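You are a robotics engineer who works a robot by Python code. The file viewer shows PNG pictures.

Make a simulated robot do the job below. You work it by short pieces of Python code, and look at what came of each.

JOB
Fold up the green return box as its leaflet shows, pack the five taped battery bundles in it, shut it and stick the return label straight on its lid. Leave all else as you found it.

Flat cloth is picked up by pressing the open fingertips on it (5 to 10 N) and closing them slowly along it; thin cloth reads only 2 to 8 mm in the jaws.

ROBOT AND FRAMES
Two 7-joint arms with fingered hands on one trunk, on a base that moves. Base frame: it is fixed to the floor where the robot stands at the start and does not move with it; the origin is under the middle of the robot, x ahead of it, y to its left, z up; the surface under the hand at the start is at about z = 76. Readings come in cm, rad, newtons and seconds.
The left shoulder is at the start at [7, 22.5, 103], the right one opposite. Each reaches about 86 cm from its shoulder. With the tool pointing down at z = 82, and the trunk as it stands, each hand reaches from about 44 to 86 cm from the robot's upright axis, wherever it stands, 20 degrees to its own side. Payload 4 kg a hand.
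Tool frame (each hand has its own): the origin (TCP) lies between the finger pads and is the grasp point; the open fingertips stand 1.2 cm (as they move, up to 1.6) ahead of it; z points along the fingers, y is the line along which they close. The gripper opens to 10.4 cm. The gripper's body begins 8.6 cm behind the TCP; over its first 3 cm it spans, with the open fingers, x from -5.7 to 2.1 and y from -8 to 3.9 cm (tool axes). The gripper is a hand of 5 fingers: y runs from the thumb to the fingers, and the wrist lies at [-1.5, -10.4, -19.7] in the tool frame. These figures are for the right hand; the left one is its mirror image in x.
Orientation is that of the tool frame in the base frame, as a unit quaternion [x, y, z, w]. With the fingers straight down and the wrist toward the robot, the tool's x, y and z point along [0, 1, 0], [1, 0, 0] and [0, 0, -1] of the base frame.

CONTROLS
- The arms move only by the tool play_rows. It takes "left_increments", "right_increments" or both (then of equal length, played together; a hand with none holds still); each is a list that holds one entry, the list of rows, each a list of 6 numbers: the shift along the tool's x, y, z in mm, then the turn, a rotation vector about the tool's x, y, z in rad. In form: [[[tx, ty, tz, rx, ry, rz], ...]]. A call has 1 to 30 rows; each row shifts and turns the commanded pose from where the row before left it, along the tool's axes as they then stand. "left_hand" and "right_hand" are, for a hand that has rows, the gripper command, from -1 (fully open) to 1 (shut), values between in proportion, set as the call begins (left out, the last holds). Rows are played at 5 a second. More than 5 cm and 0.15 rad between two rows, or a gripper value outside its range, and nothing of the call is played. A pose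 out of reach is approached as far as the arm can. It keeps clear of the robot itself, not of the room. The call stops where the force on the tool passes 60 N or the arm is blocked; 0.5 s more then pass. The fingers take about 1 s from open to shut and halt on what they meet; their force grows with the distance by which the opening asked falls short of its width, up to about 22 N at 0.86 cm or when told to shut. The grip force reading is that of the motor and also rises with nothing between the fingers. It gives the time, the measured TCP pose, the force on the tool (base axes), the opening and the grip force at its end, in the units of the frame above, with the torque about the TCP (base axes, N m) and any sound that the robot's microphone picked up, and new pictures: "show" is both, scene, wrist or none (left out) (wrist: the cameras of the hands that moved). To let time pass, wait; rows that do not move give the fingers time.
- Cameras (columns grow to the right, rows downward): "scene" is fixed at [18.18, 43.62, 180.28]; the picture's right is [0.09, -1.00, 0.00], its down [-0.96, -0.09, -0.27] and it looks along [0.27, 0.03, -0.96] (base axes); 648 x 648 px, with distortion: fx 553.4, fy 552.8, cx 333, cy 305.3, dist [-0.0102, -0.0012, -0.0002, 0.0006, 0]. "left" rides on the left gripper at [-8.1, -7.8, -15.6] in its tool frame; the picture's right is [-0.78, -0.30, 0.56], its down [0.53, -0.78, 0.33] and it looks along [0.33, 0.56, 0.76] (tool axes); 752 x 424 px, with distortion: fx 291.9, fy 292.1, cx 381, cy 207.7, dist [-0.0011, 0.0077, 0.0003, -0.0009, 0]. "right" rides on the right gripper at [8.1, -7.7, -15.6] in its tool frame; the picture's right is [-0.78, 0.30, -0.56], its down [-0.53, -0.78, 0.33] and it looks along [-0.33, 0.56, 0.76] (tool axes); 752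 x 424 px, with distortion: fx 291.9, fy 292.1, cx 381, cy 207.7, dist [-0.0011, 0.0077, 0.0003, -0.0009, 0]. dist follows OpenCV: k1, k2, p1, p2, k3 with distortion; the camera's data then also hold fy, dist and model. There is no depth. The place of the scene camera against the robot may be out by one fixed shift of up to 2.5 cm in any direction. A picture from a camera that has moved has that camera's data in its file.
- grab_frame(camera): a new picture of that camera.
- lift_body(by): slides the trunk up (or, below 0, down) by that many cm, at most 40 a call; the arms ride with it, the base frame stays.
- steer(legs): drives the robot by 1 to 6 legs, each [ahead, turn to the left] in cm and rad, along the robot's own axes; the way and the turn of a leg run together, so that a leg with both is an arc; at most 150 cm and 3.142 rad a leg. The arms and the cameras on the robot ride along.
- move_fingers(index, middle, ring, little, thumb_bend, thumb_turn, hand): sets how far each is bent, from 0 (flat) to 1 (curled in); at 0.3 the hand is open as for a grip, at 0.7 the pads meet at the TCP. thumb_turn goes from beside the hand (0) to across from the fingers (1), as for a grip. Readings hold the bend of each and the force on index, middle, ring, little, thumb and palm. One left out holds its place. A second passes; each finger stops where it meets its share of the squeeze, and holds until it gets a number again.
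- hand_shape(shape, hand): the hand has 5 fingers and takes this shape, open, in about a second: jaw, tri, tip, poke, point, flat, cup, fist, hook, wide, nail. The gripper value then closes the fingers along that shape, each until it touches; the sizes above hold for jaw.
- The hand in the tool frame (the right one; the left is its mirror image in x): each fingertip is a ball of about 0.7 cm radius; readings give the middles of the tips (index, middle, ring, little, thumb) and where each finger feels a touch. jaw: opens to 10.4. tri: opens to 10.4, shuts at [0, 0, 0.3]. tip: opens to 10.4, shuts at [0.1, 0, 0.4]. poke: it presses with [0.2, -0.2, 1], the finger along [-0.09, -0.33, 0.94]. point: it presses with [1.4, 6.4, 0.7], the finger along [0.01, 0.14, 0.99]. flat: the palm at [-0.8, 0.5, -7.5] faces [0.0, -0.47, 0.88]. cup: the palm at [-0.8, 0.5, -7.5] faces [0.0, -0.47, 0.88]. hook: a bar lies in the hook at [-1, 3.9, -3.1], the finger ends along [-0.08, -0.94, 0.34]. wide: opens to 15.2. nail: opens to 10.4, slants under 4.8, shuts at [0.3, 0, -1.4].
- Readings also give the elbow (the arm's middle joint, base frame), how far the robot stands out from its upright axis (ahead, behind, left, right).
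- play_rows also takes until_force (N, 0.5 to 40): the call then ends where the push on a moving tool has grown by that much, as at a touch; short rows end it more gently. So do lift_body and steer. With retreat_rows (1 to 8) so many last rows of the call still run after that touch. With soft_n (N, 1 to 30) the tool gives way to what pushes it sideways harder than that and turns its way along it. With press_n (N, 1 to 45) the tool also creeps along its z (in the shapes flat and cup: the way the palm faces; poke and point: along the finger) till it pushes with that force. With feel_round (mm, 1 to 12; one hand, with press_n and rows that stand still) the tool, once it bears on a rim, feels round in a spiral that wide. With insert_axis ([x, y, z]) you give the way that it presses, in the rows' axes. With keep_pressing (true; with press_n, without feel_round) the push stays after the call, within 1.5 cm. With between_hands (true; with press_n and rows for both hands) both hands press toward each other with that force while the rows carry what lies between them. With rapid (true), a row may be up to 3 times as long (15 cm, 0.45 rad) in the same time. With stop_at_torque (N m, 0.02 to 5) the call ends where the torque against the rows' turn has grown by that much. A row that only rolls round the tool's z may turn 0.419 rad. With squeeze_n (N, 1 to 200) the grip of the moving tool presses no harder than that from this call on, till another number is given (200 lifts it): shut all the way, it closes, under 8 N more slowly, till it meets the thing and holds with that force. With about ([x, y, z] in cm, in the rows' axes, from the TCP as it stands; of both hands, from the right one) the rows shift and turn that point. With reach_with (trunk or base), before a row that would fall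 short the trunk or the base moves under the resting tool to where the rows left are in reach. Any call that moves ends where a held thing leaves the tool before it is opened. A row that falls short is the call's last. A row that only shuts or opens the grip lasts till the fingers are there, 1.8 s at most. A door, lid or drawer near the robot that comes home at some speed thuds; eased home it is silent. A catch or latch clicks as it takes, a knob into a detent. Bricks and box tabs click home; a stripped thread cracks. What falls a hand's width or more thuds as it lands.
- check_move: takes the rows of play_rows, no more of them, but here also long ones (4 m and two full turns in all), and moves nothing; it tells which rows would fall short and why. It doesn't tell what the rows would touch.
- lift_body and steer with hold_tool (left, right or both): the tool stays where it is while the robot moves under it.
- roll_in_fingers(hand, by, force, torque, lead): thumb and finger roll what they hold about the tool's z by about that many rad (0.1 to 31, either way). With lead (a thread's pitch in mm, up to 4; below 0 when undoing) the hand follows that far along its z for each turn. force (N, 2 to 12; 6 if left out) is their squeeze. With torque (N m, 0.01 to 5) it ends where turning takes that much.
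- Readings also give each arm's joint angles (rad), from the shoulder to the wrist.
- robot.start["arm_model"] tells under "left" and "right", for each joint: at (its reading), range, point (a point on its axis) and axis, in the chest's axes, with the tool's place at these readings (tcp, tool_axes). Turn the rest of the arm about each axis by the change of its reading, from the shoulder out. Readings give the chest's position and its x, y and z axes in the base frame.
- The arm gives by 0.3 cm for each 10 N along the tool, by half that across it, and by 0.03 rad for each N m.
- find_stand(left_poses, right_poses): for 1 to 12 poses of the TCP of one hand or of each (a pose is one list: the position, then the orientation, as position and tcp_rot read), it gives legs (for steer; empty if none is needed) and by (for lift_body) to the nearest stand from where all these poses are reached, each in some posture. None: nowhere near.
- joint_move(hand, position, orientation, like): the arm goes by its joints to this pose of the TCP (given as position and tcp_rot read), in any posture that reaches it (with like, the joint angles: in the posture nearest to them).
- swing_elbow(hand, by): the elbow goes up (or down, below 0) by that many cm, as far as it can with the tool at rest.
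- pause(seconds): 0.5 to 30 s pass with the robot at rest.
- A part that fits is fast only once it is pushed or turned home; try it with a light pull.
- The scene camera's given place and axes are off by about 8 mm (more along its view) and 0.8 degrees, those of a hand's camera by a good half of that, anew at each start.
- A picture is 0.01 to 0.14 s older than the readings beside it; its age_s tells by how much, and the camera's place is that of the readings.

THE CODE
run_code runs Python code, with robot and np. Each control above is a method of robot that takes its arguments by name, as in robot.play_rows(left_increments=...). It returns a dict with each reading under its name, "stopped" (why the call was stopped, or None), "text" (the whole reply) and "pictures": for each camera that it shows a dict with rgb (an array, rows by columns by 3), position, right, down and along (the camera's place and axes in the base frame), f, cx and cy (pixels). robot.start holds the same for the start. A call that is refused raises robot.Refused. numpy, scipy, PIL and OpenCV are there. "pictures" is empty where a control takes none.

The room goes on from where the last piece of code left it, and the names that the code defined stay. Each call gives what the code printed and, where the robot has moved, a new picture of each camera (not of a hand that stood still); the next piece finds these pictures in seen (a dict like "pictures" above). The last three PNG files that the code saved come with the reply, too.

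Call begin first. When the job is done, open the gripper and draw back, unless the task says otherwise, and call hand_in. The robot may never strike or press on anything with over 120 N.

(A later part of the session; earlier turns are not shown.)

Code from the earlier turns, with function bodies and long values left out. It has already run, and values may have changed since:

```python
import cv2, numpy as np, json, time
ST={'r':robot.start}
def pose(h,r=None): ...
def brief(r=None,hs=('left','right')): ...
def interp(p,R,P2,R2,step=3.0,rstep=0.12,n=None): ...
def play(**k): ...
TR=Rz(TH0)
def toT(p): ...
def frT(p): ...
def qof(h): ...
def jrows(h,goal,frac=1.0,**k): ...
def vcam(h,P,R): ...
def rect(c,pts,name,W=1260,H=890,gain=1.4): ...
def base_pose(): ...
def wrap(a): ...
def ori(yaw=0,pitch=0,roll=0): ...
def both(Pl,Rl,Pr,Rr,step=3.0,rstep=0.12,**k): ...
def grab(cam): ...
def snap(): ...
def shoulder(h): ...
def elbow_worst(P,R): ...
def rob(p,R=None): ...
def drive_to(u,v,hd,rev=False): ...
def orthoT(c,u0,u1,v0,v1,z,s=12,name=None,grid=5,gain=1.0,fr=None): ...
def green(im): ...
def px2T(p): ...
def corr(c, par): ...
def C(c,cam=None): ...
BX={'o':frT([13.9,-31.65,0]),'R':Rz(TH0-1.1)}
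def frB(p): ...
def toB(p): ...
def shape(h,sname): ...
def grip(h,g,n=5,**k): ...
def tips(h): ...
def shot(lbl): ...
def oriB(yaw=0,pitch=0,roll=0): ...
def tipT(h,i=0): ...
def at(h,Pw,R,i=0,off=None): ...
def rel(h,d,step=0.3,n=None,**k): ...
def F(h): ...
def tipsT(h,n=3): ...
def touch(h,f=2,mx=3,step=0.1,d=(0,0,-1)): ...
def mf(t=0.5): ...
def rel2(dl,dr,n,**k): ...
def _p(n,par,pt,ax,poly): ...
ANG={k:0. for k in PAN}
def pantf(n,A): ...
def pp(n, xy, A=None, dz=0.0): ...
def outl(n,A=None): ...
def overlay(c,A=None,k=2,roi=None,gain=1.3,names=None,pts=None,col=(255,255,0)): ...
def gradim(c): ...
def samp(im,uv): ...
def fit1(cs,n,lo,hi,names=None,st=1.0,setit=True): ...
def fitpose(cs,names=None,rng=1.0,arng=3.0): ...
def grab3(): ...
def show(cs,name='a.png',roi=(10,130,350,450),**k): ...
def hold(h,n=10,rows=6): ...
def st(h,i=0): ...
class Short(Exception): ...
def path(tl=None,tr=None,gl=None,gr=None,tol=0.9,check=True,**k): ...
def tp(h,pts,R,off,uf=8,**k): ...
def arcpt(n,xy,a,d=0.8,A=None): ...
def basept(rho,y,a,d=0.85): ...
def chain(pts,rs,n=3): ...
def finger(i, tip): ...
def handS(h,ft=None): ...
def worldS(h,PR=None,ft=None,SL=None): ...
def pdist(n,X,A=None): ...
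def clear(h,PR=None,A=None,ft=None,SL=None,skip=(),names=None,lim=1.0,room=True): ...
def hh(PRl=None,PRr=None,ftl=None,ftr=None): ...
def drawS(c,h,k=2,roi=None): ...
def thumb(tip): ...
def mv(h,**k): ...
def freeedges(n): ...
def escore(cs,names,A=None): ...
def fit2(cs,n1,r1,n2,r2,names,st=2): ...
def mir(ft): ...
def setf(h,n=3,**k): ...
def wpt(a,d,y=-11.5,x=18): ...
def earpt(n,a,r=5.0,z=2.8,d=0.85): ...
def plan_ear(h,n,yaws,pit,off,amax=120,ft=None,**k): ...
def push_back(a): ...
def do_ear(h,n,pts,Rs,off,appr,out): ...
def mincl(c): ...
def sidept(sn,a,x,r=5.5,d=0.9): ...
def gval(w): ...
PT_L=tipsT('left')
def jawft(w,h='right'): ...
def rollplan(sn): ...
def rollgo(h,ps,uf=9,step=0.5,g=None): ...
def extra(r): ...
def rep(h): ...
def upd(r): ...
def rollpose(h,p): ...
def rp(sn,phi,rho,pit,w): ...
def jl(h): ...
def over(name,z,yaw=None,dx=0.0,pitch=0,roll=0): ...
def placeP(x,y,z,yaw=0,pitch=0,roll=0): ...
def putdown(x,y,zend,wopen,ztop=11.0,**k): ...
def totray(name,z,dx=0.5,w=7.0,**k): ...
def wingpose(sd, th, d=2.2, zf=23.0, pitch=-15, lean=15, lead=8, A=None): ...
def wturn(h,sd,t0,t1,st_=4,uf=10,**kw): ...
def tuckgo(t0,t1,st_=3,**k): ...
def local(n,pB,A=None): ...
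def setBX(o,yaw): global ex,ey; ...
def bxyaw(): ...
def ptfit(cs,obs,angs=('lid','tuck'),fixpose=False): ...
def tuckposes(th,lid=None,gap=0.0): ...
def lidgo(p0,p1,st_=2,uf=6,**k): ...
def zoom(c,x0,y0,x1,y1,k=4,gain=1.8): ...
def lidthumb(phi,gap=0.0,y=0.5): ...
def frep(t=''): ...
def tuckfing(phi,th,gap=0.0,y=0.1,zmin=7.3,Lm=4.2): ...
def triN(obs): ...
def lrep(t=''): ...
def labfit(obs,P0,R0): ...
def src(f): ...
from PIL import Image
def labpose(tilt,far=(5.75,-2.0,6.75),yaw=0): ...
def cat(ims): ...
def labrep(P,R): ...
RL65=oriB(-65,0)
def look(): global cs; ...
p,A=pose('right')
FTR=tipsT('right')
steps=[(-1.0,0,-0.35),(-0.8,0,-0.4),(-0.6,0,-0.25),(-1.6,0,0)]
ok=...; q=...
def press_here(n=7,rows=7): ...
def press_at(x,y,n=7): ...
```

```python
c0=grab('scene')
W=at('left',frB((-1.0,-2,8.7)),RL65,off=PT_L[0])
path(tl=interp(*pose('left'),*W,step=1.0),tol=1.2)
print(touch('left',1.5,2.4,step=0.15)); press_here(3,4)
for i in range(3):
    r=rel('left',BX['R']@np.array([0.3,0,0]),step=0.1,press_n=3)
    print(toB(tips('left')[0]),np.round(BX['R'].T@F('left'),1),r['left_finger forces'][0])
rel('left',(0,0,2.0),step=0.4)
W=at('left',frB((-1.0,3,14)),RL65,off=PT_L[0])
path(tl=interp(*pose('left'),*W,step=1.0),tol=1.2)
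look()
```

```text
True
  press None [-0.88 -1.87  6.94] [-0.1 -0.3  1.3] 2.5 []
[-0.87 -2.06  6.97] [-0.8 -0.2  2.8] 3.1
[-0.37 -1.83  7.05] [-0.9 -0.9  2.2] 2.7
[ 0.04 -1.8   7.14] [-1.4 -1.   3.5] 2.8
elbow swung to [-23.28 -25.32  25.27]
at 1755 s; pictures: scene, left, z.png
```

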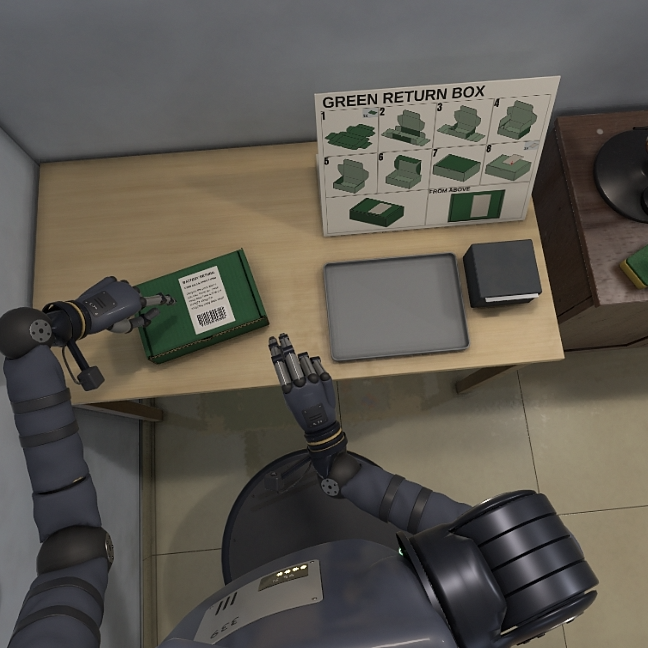

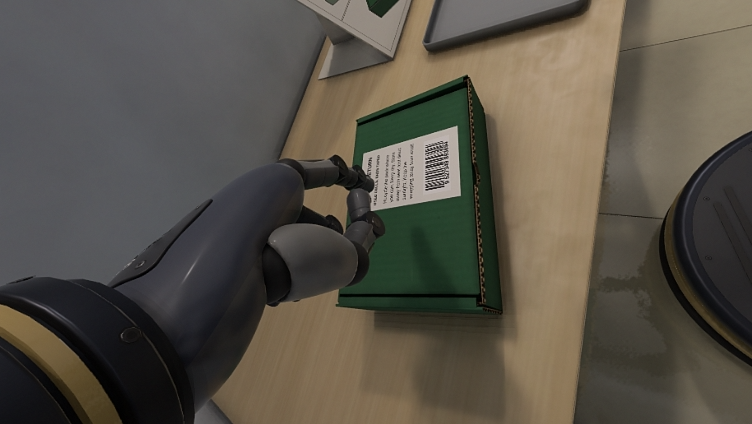

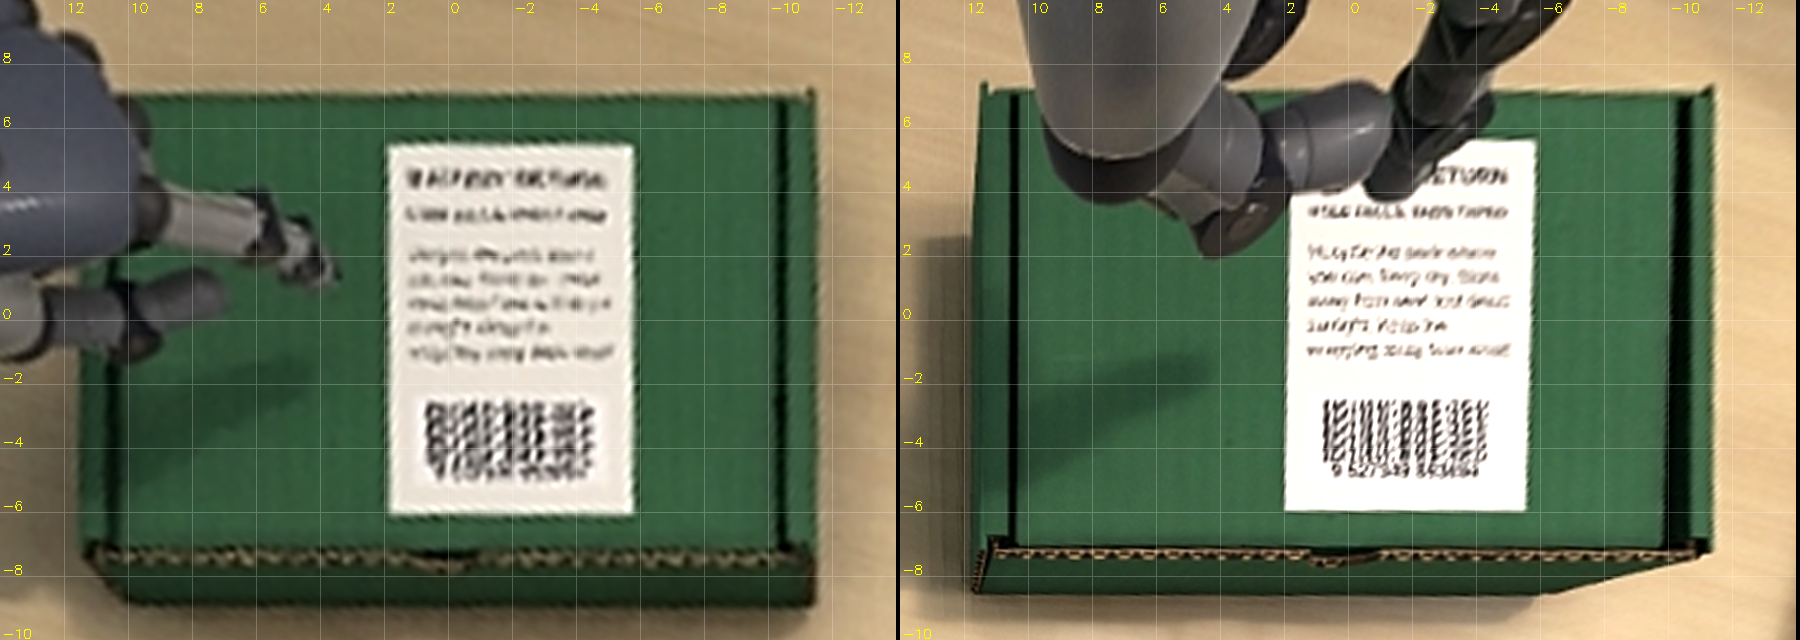

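```python
for i,y in enumerate((0.8,-1.0,-2.9,-4.7)):
    x0,x1=(-5.0,4.6) if i%2==0 else (4.6,-5.0)
    if toT(ST['r']['left_elbow'])[1]>-16: upd(robot.swing_elbow(hand='left',by=-4))
    W=at('left',frB((x0,y,8.7)),RL65,off=PT_L[0])
    path(tl=interp(*pose('left'),*W,step=1.0),tol=1.2)
    assert touch('left',1.5,2.4,step=0.15); press_here(7,4)
    for j in range(3):
        r=rel('left',BX['R']@np.array([(x1-x0)/3,0,0]),step=0.35,press_n=7)
        print(r['stopped'],toB(tips('left')[0]),np.round(BX['R'].T@F('left'),1),toT(r['left_elbow'])[1])
        if r['stopped']: break
    rel('left',(0,0,1.8),step=0.4)
    if i==0:
        c=grab('scene'); Image.fromarray(orthoT(C(c),-10,10,-14,14,6.6,24,None,2,1.3,fr=frB)).save('z2.png')
        d=np.abs(c['rgb'][245:275,215:262].astype(float)-c0['rgb'][245:275,215:262]).mean(); print('box corner diff',d)
        if d>6: break
W=at('left',frB((-3.0,3,14)),RL65,off=PT_L[0])
path(tl=interp(*pose('left'),*W,step=1.0),tol=1.2)
look()
```

```text
press None [-4.88  0.64  6.95] [-3.1  1.5  6.3] 6.3 []
None [-1.72  0.49  7.17] [-4.2 -0.4  6.6] -19.684679021504536
None [1.43 0.61 7.19] [-3.1  0.5  6.8] -19.771535211207894
None [4.57 0.73 7.26] [-2.4  0.7  6.9] -20.130123385211576
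box corner diff 1.1304964539007092
  press None [ 4.79 -1.11  7.22] [-1.9 -0.2  6.8] 6.7 []
None [ 1.83 -1.28  7.13] [2.4 1.  7.7] -20.543701324005934
None [-1.48 -1.03  7.03] [2.9 0.4 7.4] -20.382368281581584
None [-4.77 -1.06  6.86] [ 2.7 -1.5  7.1] -20.090462086686927
  press None [-5.05 -2.94  6.8 ] [-2.3  0.2  5.9] 5.7 []
None [-1.91 -3.12  7.22] [-3.9 -1.   8.6] -19.867803665769806
None [ 1.35 -2.96  7.1 ] [-2.5 -0.1  7.2] -20.074750670404104
None [ 4.33 -2.99  7.19] [-3.6 -0.1  6.5] -20.821410152043978
  press None [ 4.78 -4.7   7.29] [-2.3  1.3  6.2] 6.5 []
None [ 1.94 -5.06  7.14] [ 3.3 -0.8  7.3] -21.489902123897227
None [-1.43 -4.83  7.1 ] [3.2 1.2 7.4] -21.28696808401509
None [-4.3  -4.83  6.84] [3.4 0.2 6.1] -20.61624471500609
elbow swung to [-26.46 -21.47  24.57]
at 1816 s; pictures: scene, left, z2.png, z.png
```

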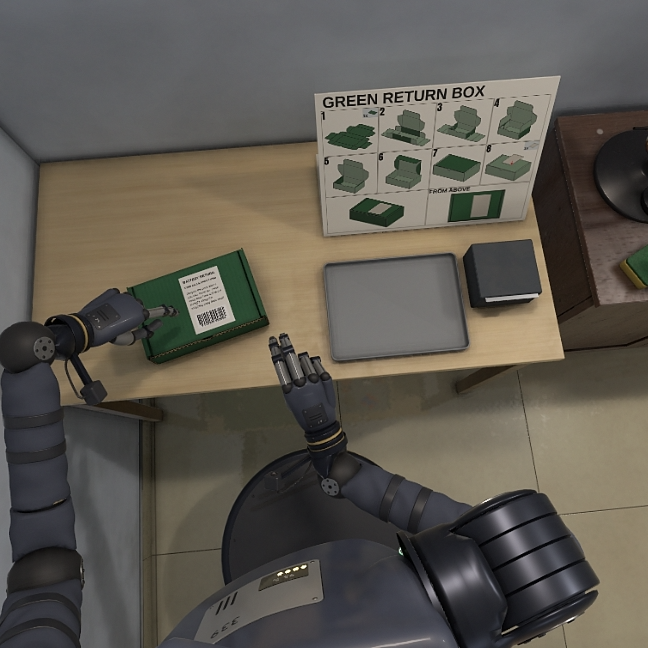

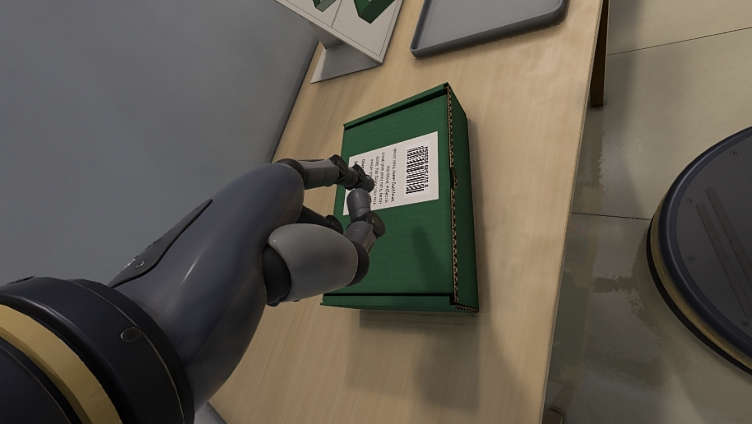

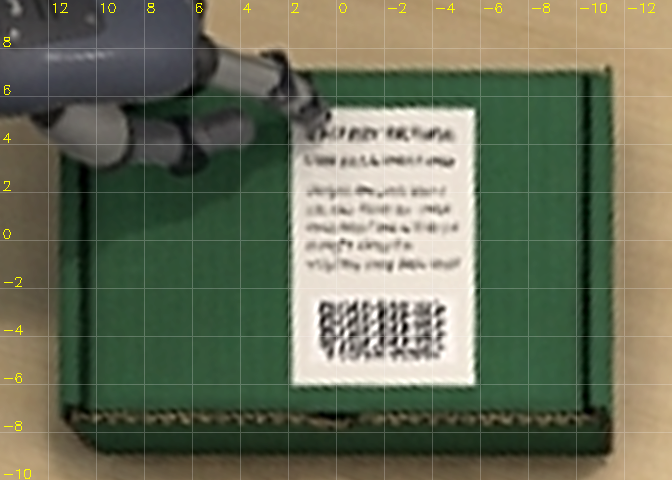

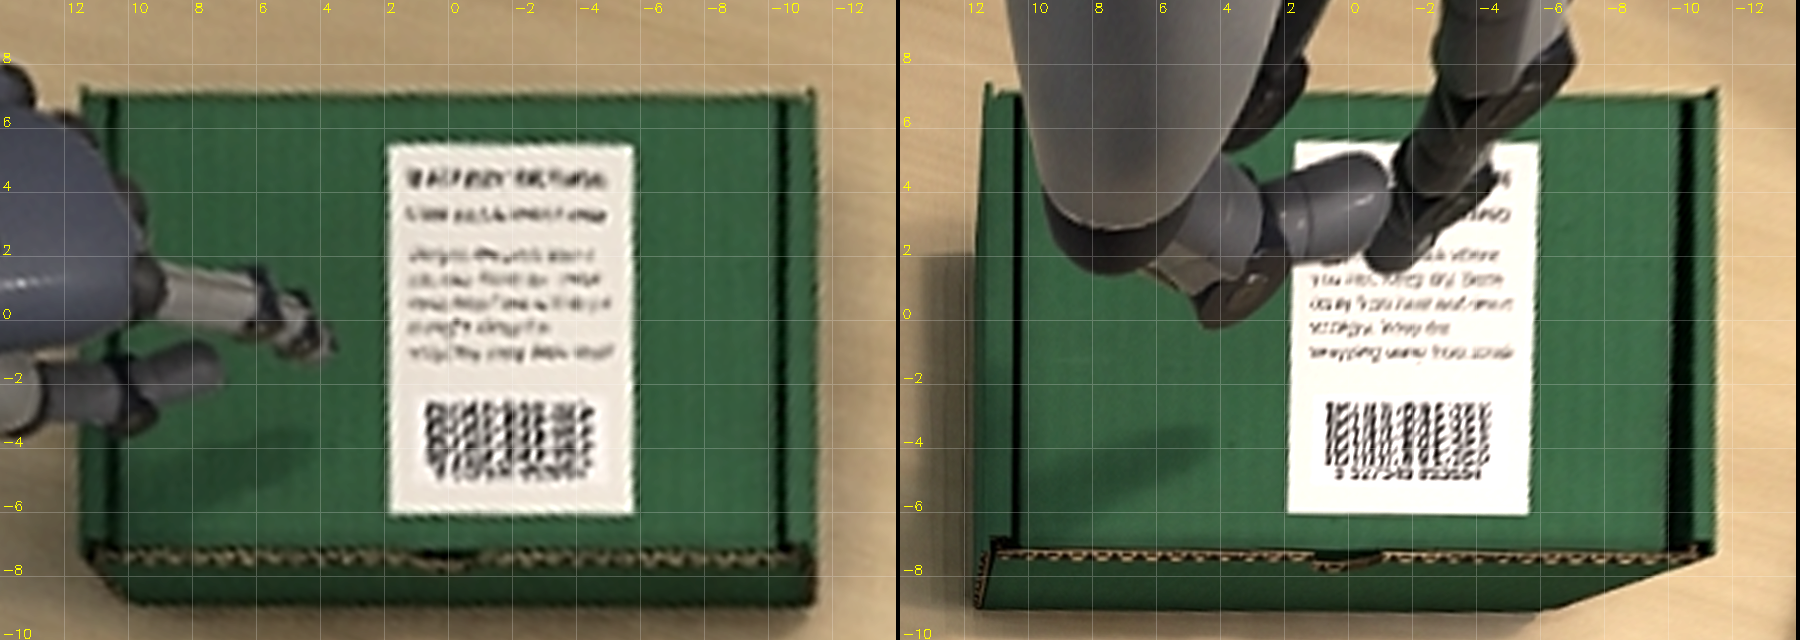

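```python
p,A=pose('right'); print(toT(p))
W=(frT((-4,-68,26)),A)
path(tr=interp(p,A,*W,step=2.0))
p,A=pose('left')
W1=(p+np.array([0,0,4.]),A)
W2=(frT((-10,-40,20)),oriB(-20,10))
T=interp(p,A,*W1,step=2)+interp(*W1,*W2,step=2.0,rstep=0.08)
print([clear('left',t,ANG,ft=PT_L,lim=2) for t in T if clear('left',t,ANG,ft=PT_L,lim=2)], min(hh(t,pose('right'),PT_L,FTR)[0] for t in T))
path(tl=T)
shape('left','jaw'); shape('right','jaw')
upd(robot.pause(seconds=8)); brief()
cs=grab3()
s0=robot.start['pictures']['scene']['rgb']
Image.fromarray(cat([cv2.resize(s0,None,fx=1.5,fy=1.5,interpolation=cv2.INTER_CUBIC),cv2.resize(cs[0]['rgb'],None,fx=1.5,fy=1.5,interpolation=cv2.INTER_CUBIC)])).save('z2.png')
Image.fromarray(cat([orthoT(C(cs[0]),-10,10,-14,14,6.6,32,None,2,1.3,fr=frB),zoom(cs[0],425,175,535,235,8,1.3)])).save('z.png')
```

```text
[  2.91 -51.1   18.21]
[] 16.9
t 1834.6 stopped: None
  left p [19.58 60.11 96.06] F [0.2 0.1 0. ] w 10.36 ff [0.0, 0.0, 0.1, 0.0, 0.0, 0.1] elb [-12.95, 82.32, 102.12] q [ 0.16  0.57 -1.14  2.51 -0.24 -1.48  0.86]
  right p [ 30.79  33.71 102.  ] F [ 0.7  0.4 -0.7] w 9.67 ff [0.0, 0.0, 0.0, 0.1, 0.1, 0.1] elb [6.72, -2.75, 114.35] q [-0.87  0.82 -0.5   2.17  0.95  1.25 -0.81]
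at 1836 s; pictures: scene, right, left, z2.png, z.png
```

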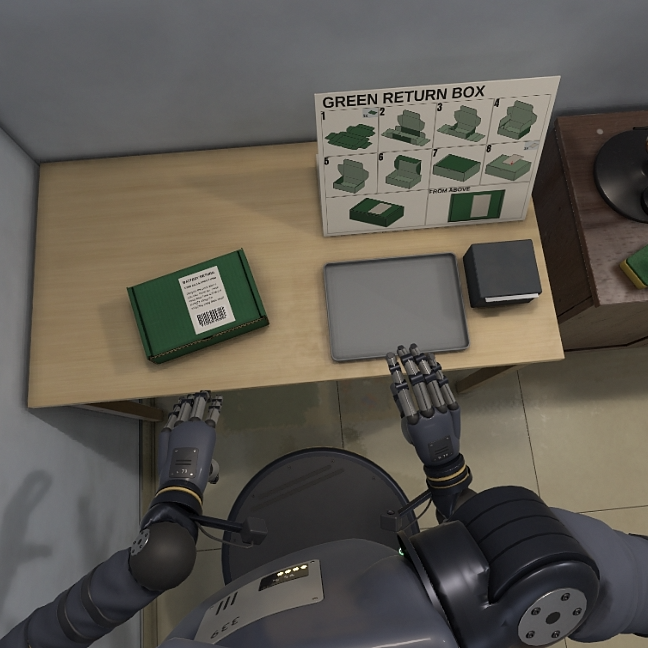

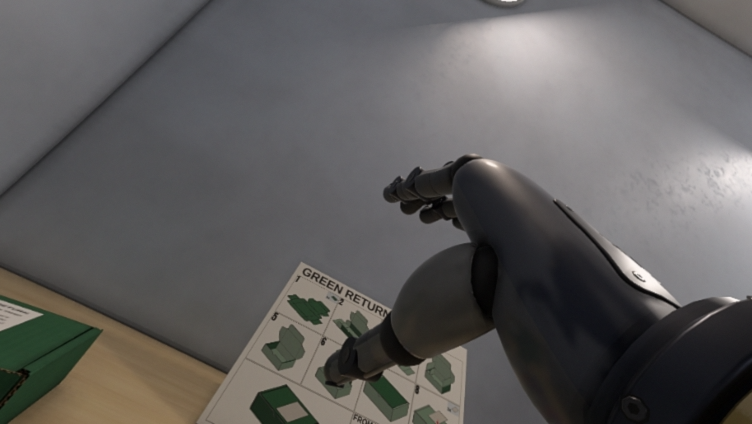

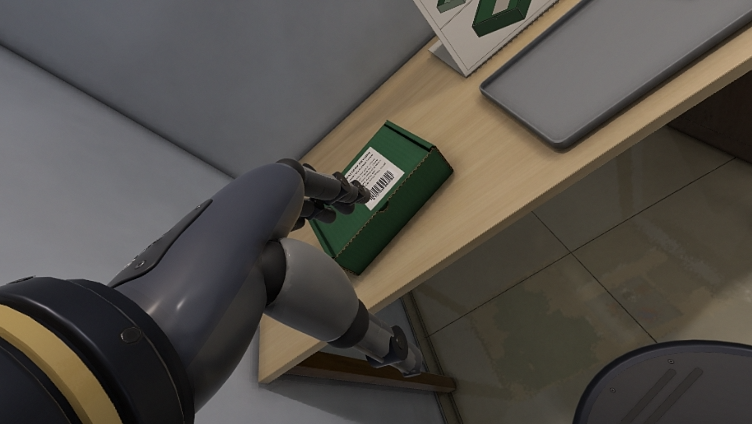

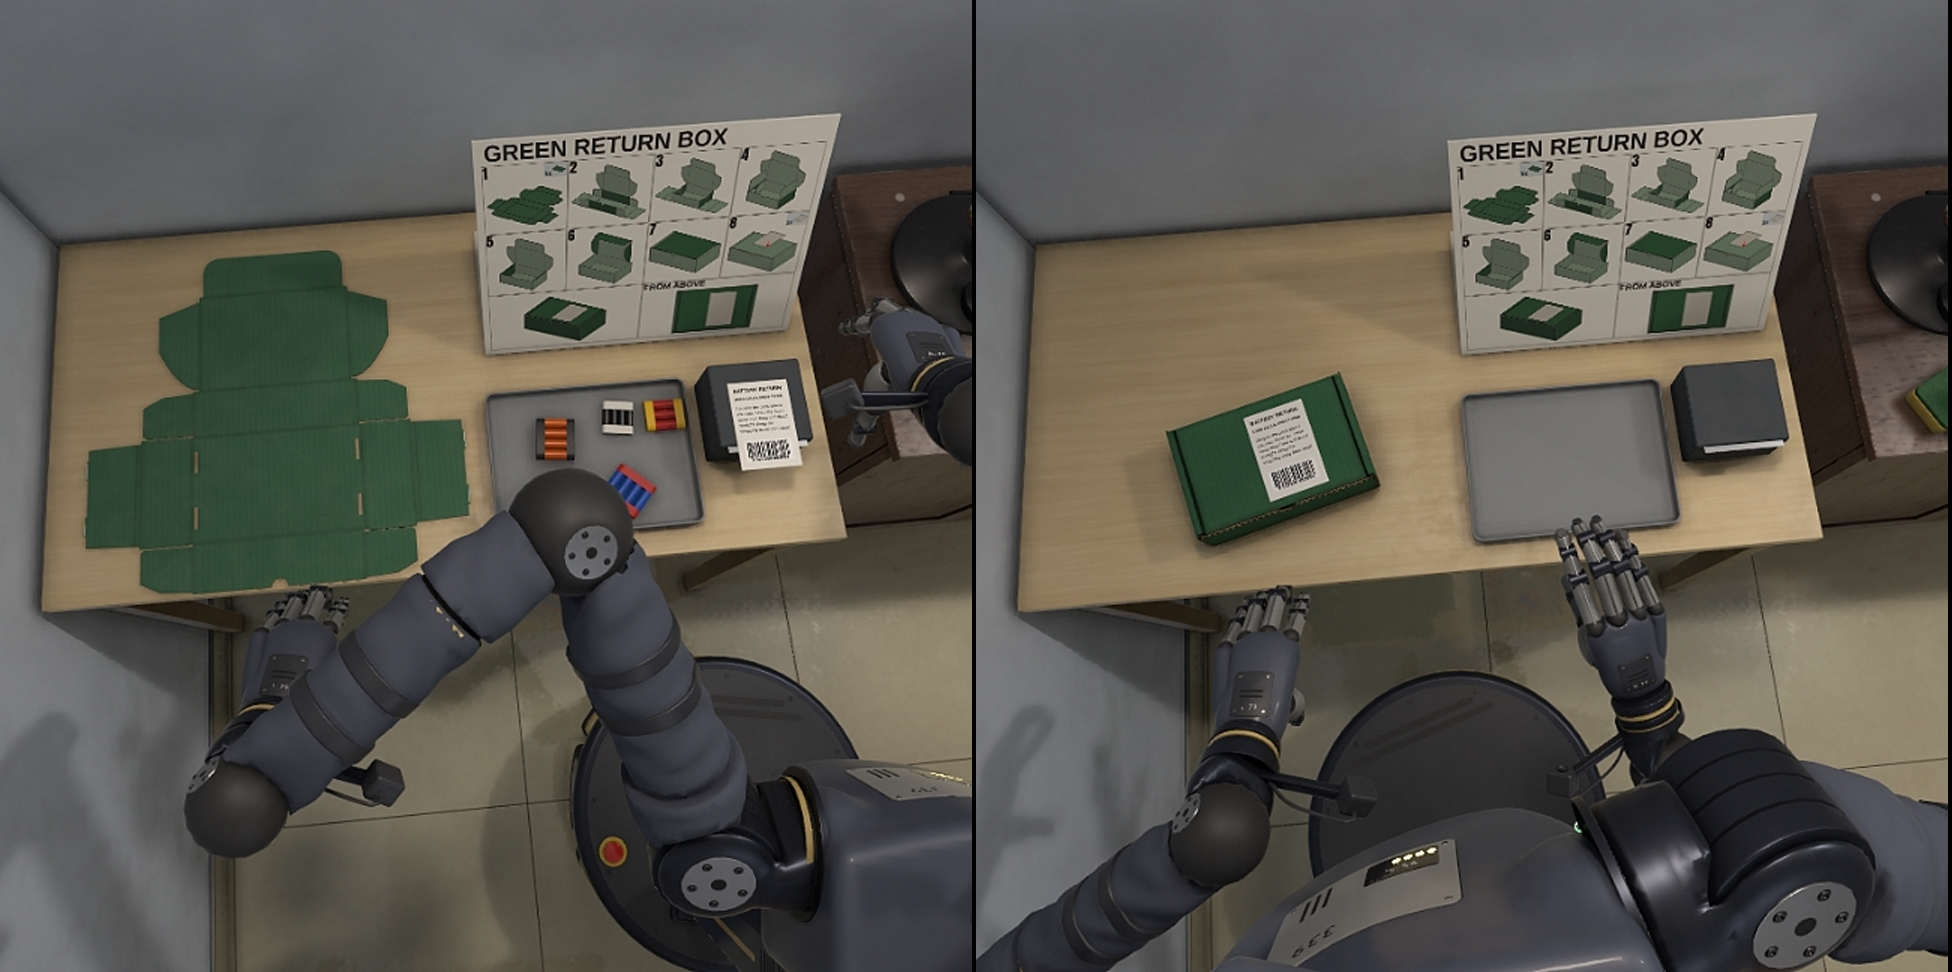

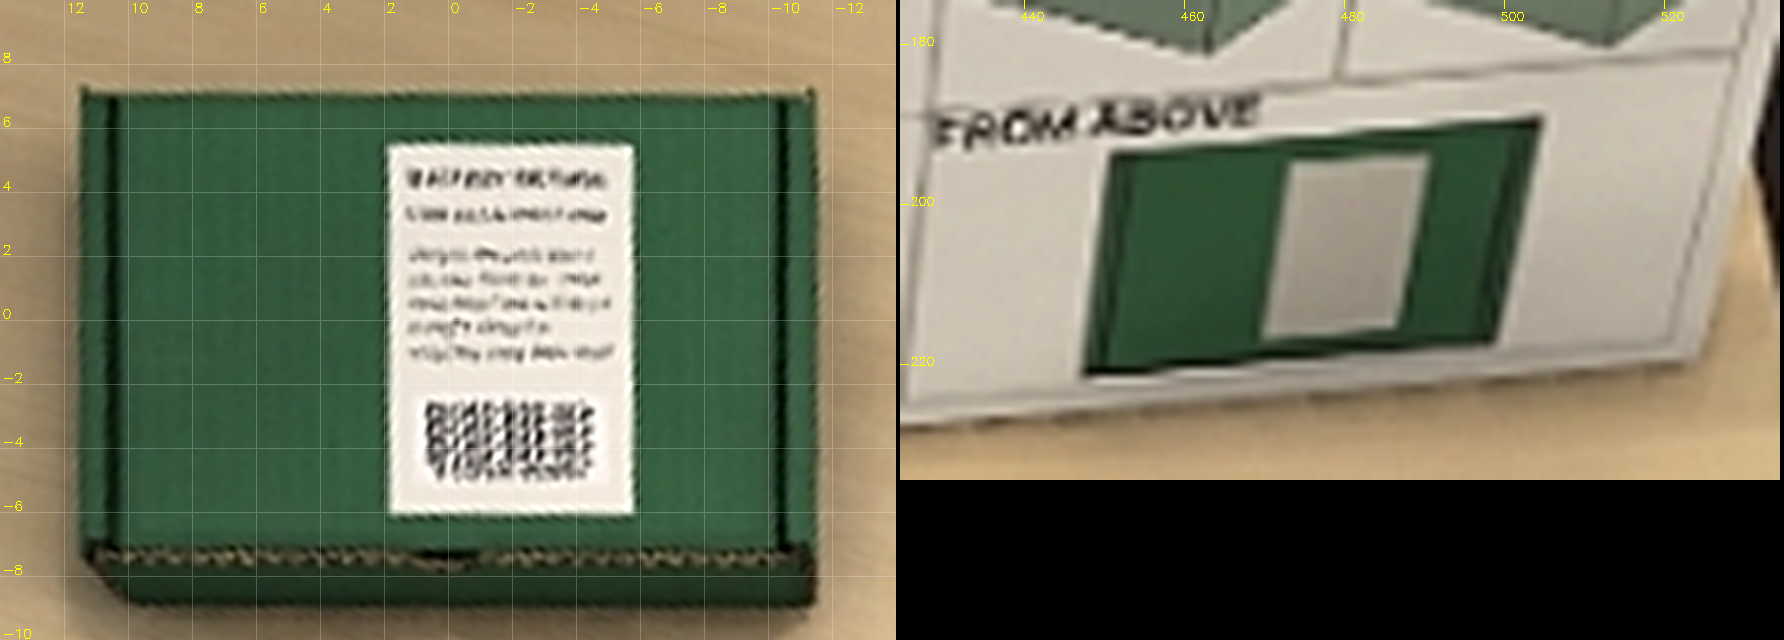

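```python
print(toT(ST['r']['left_elbow']))
if toT(ST['r']['left_elbow'])[1]>-15:
    r=rel('left',TR@np.array([4,-2,-2.]),step=1.0,until_force=5); print(r['stopped'])
    r=upd(robot.swing_elbow(hand='left',by=-5))
    print(toT(ST['r']['left_elbow']))
upd(robot.pause(seconds=2)); brief()
print([np.round(toT(t),1) for t in tips('left')])
```

```text
[-37.77 -11.98  26.12]
None
[-41.45 -21.11  22.65]
t 1843.4 stopped: None
  left p [23.79 58.96 94.18] F [-0.1  0.2  0.6] w 10.36 ff [0.0, 0.0, 0.0, 0.1, 0.0, 0.0] elb [-14.65, 72.69, 98.87] q [-0.06  0.3  -0.87  2.35 -0.26 -1.36  0.53]
  right p [ 30.79  33.7  102.  ] F [ 0.4 -0.4 -0.3] w 9.67 ff [0.0, 0.0, 0.0, 0.0, 0.0, 0.0] elb [6.72, -2.75, 114.35] q [-0.87  0.82 -0.5   2.17  0.95  1.25 -0.81]
[array([ -0.4, -43.1,  18.9]), array([ -0.1, -41.4,  18.9]), array([ -0.1, -39.7,  19.2]), array([ -0.4, -38.2,  21. ]), array([-12. , -41.2,  16.9])]
at 1844 s; pictures: scene, left
```

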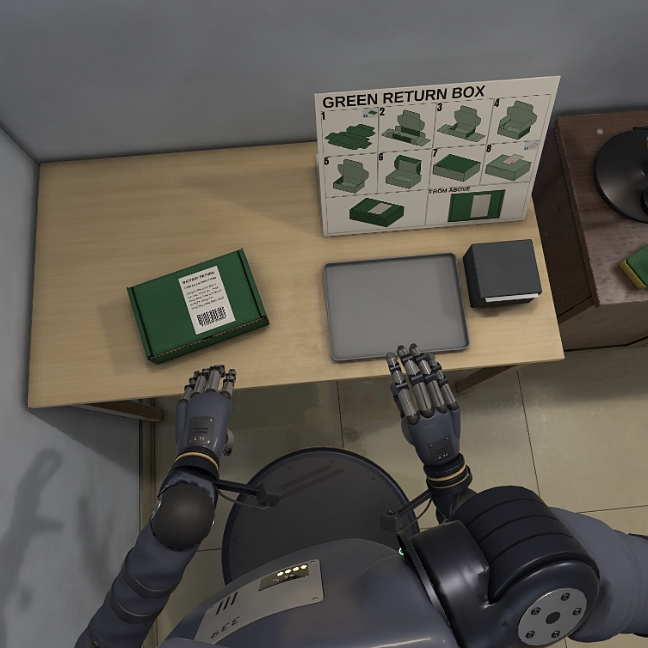

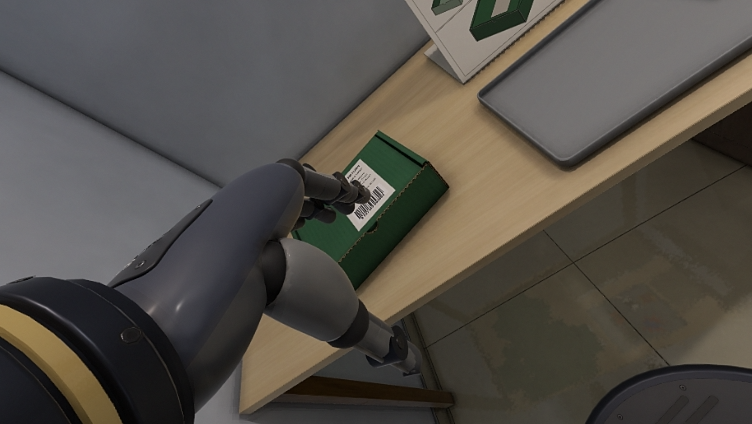

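Request:
hand_in()

```text
Handed in.
```

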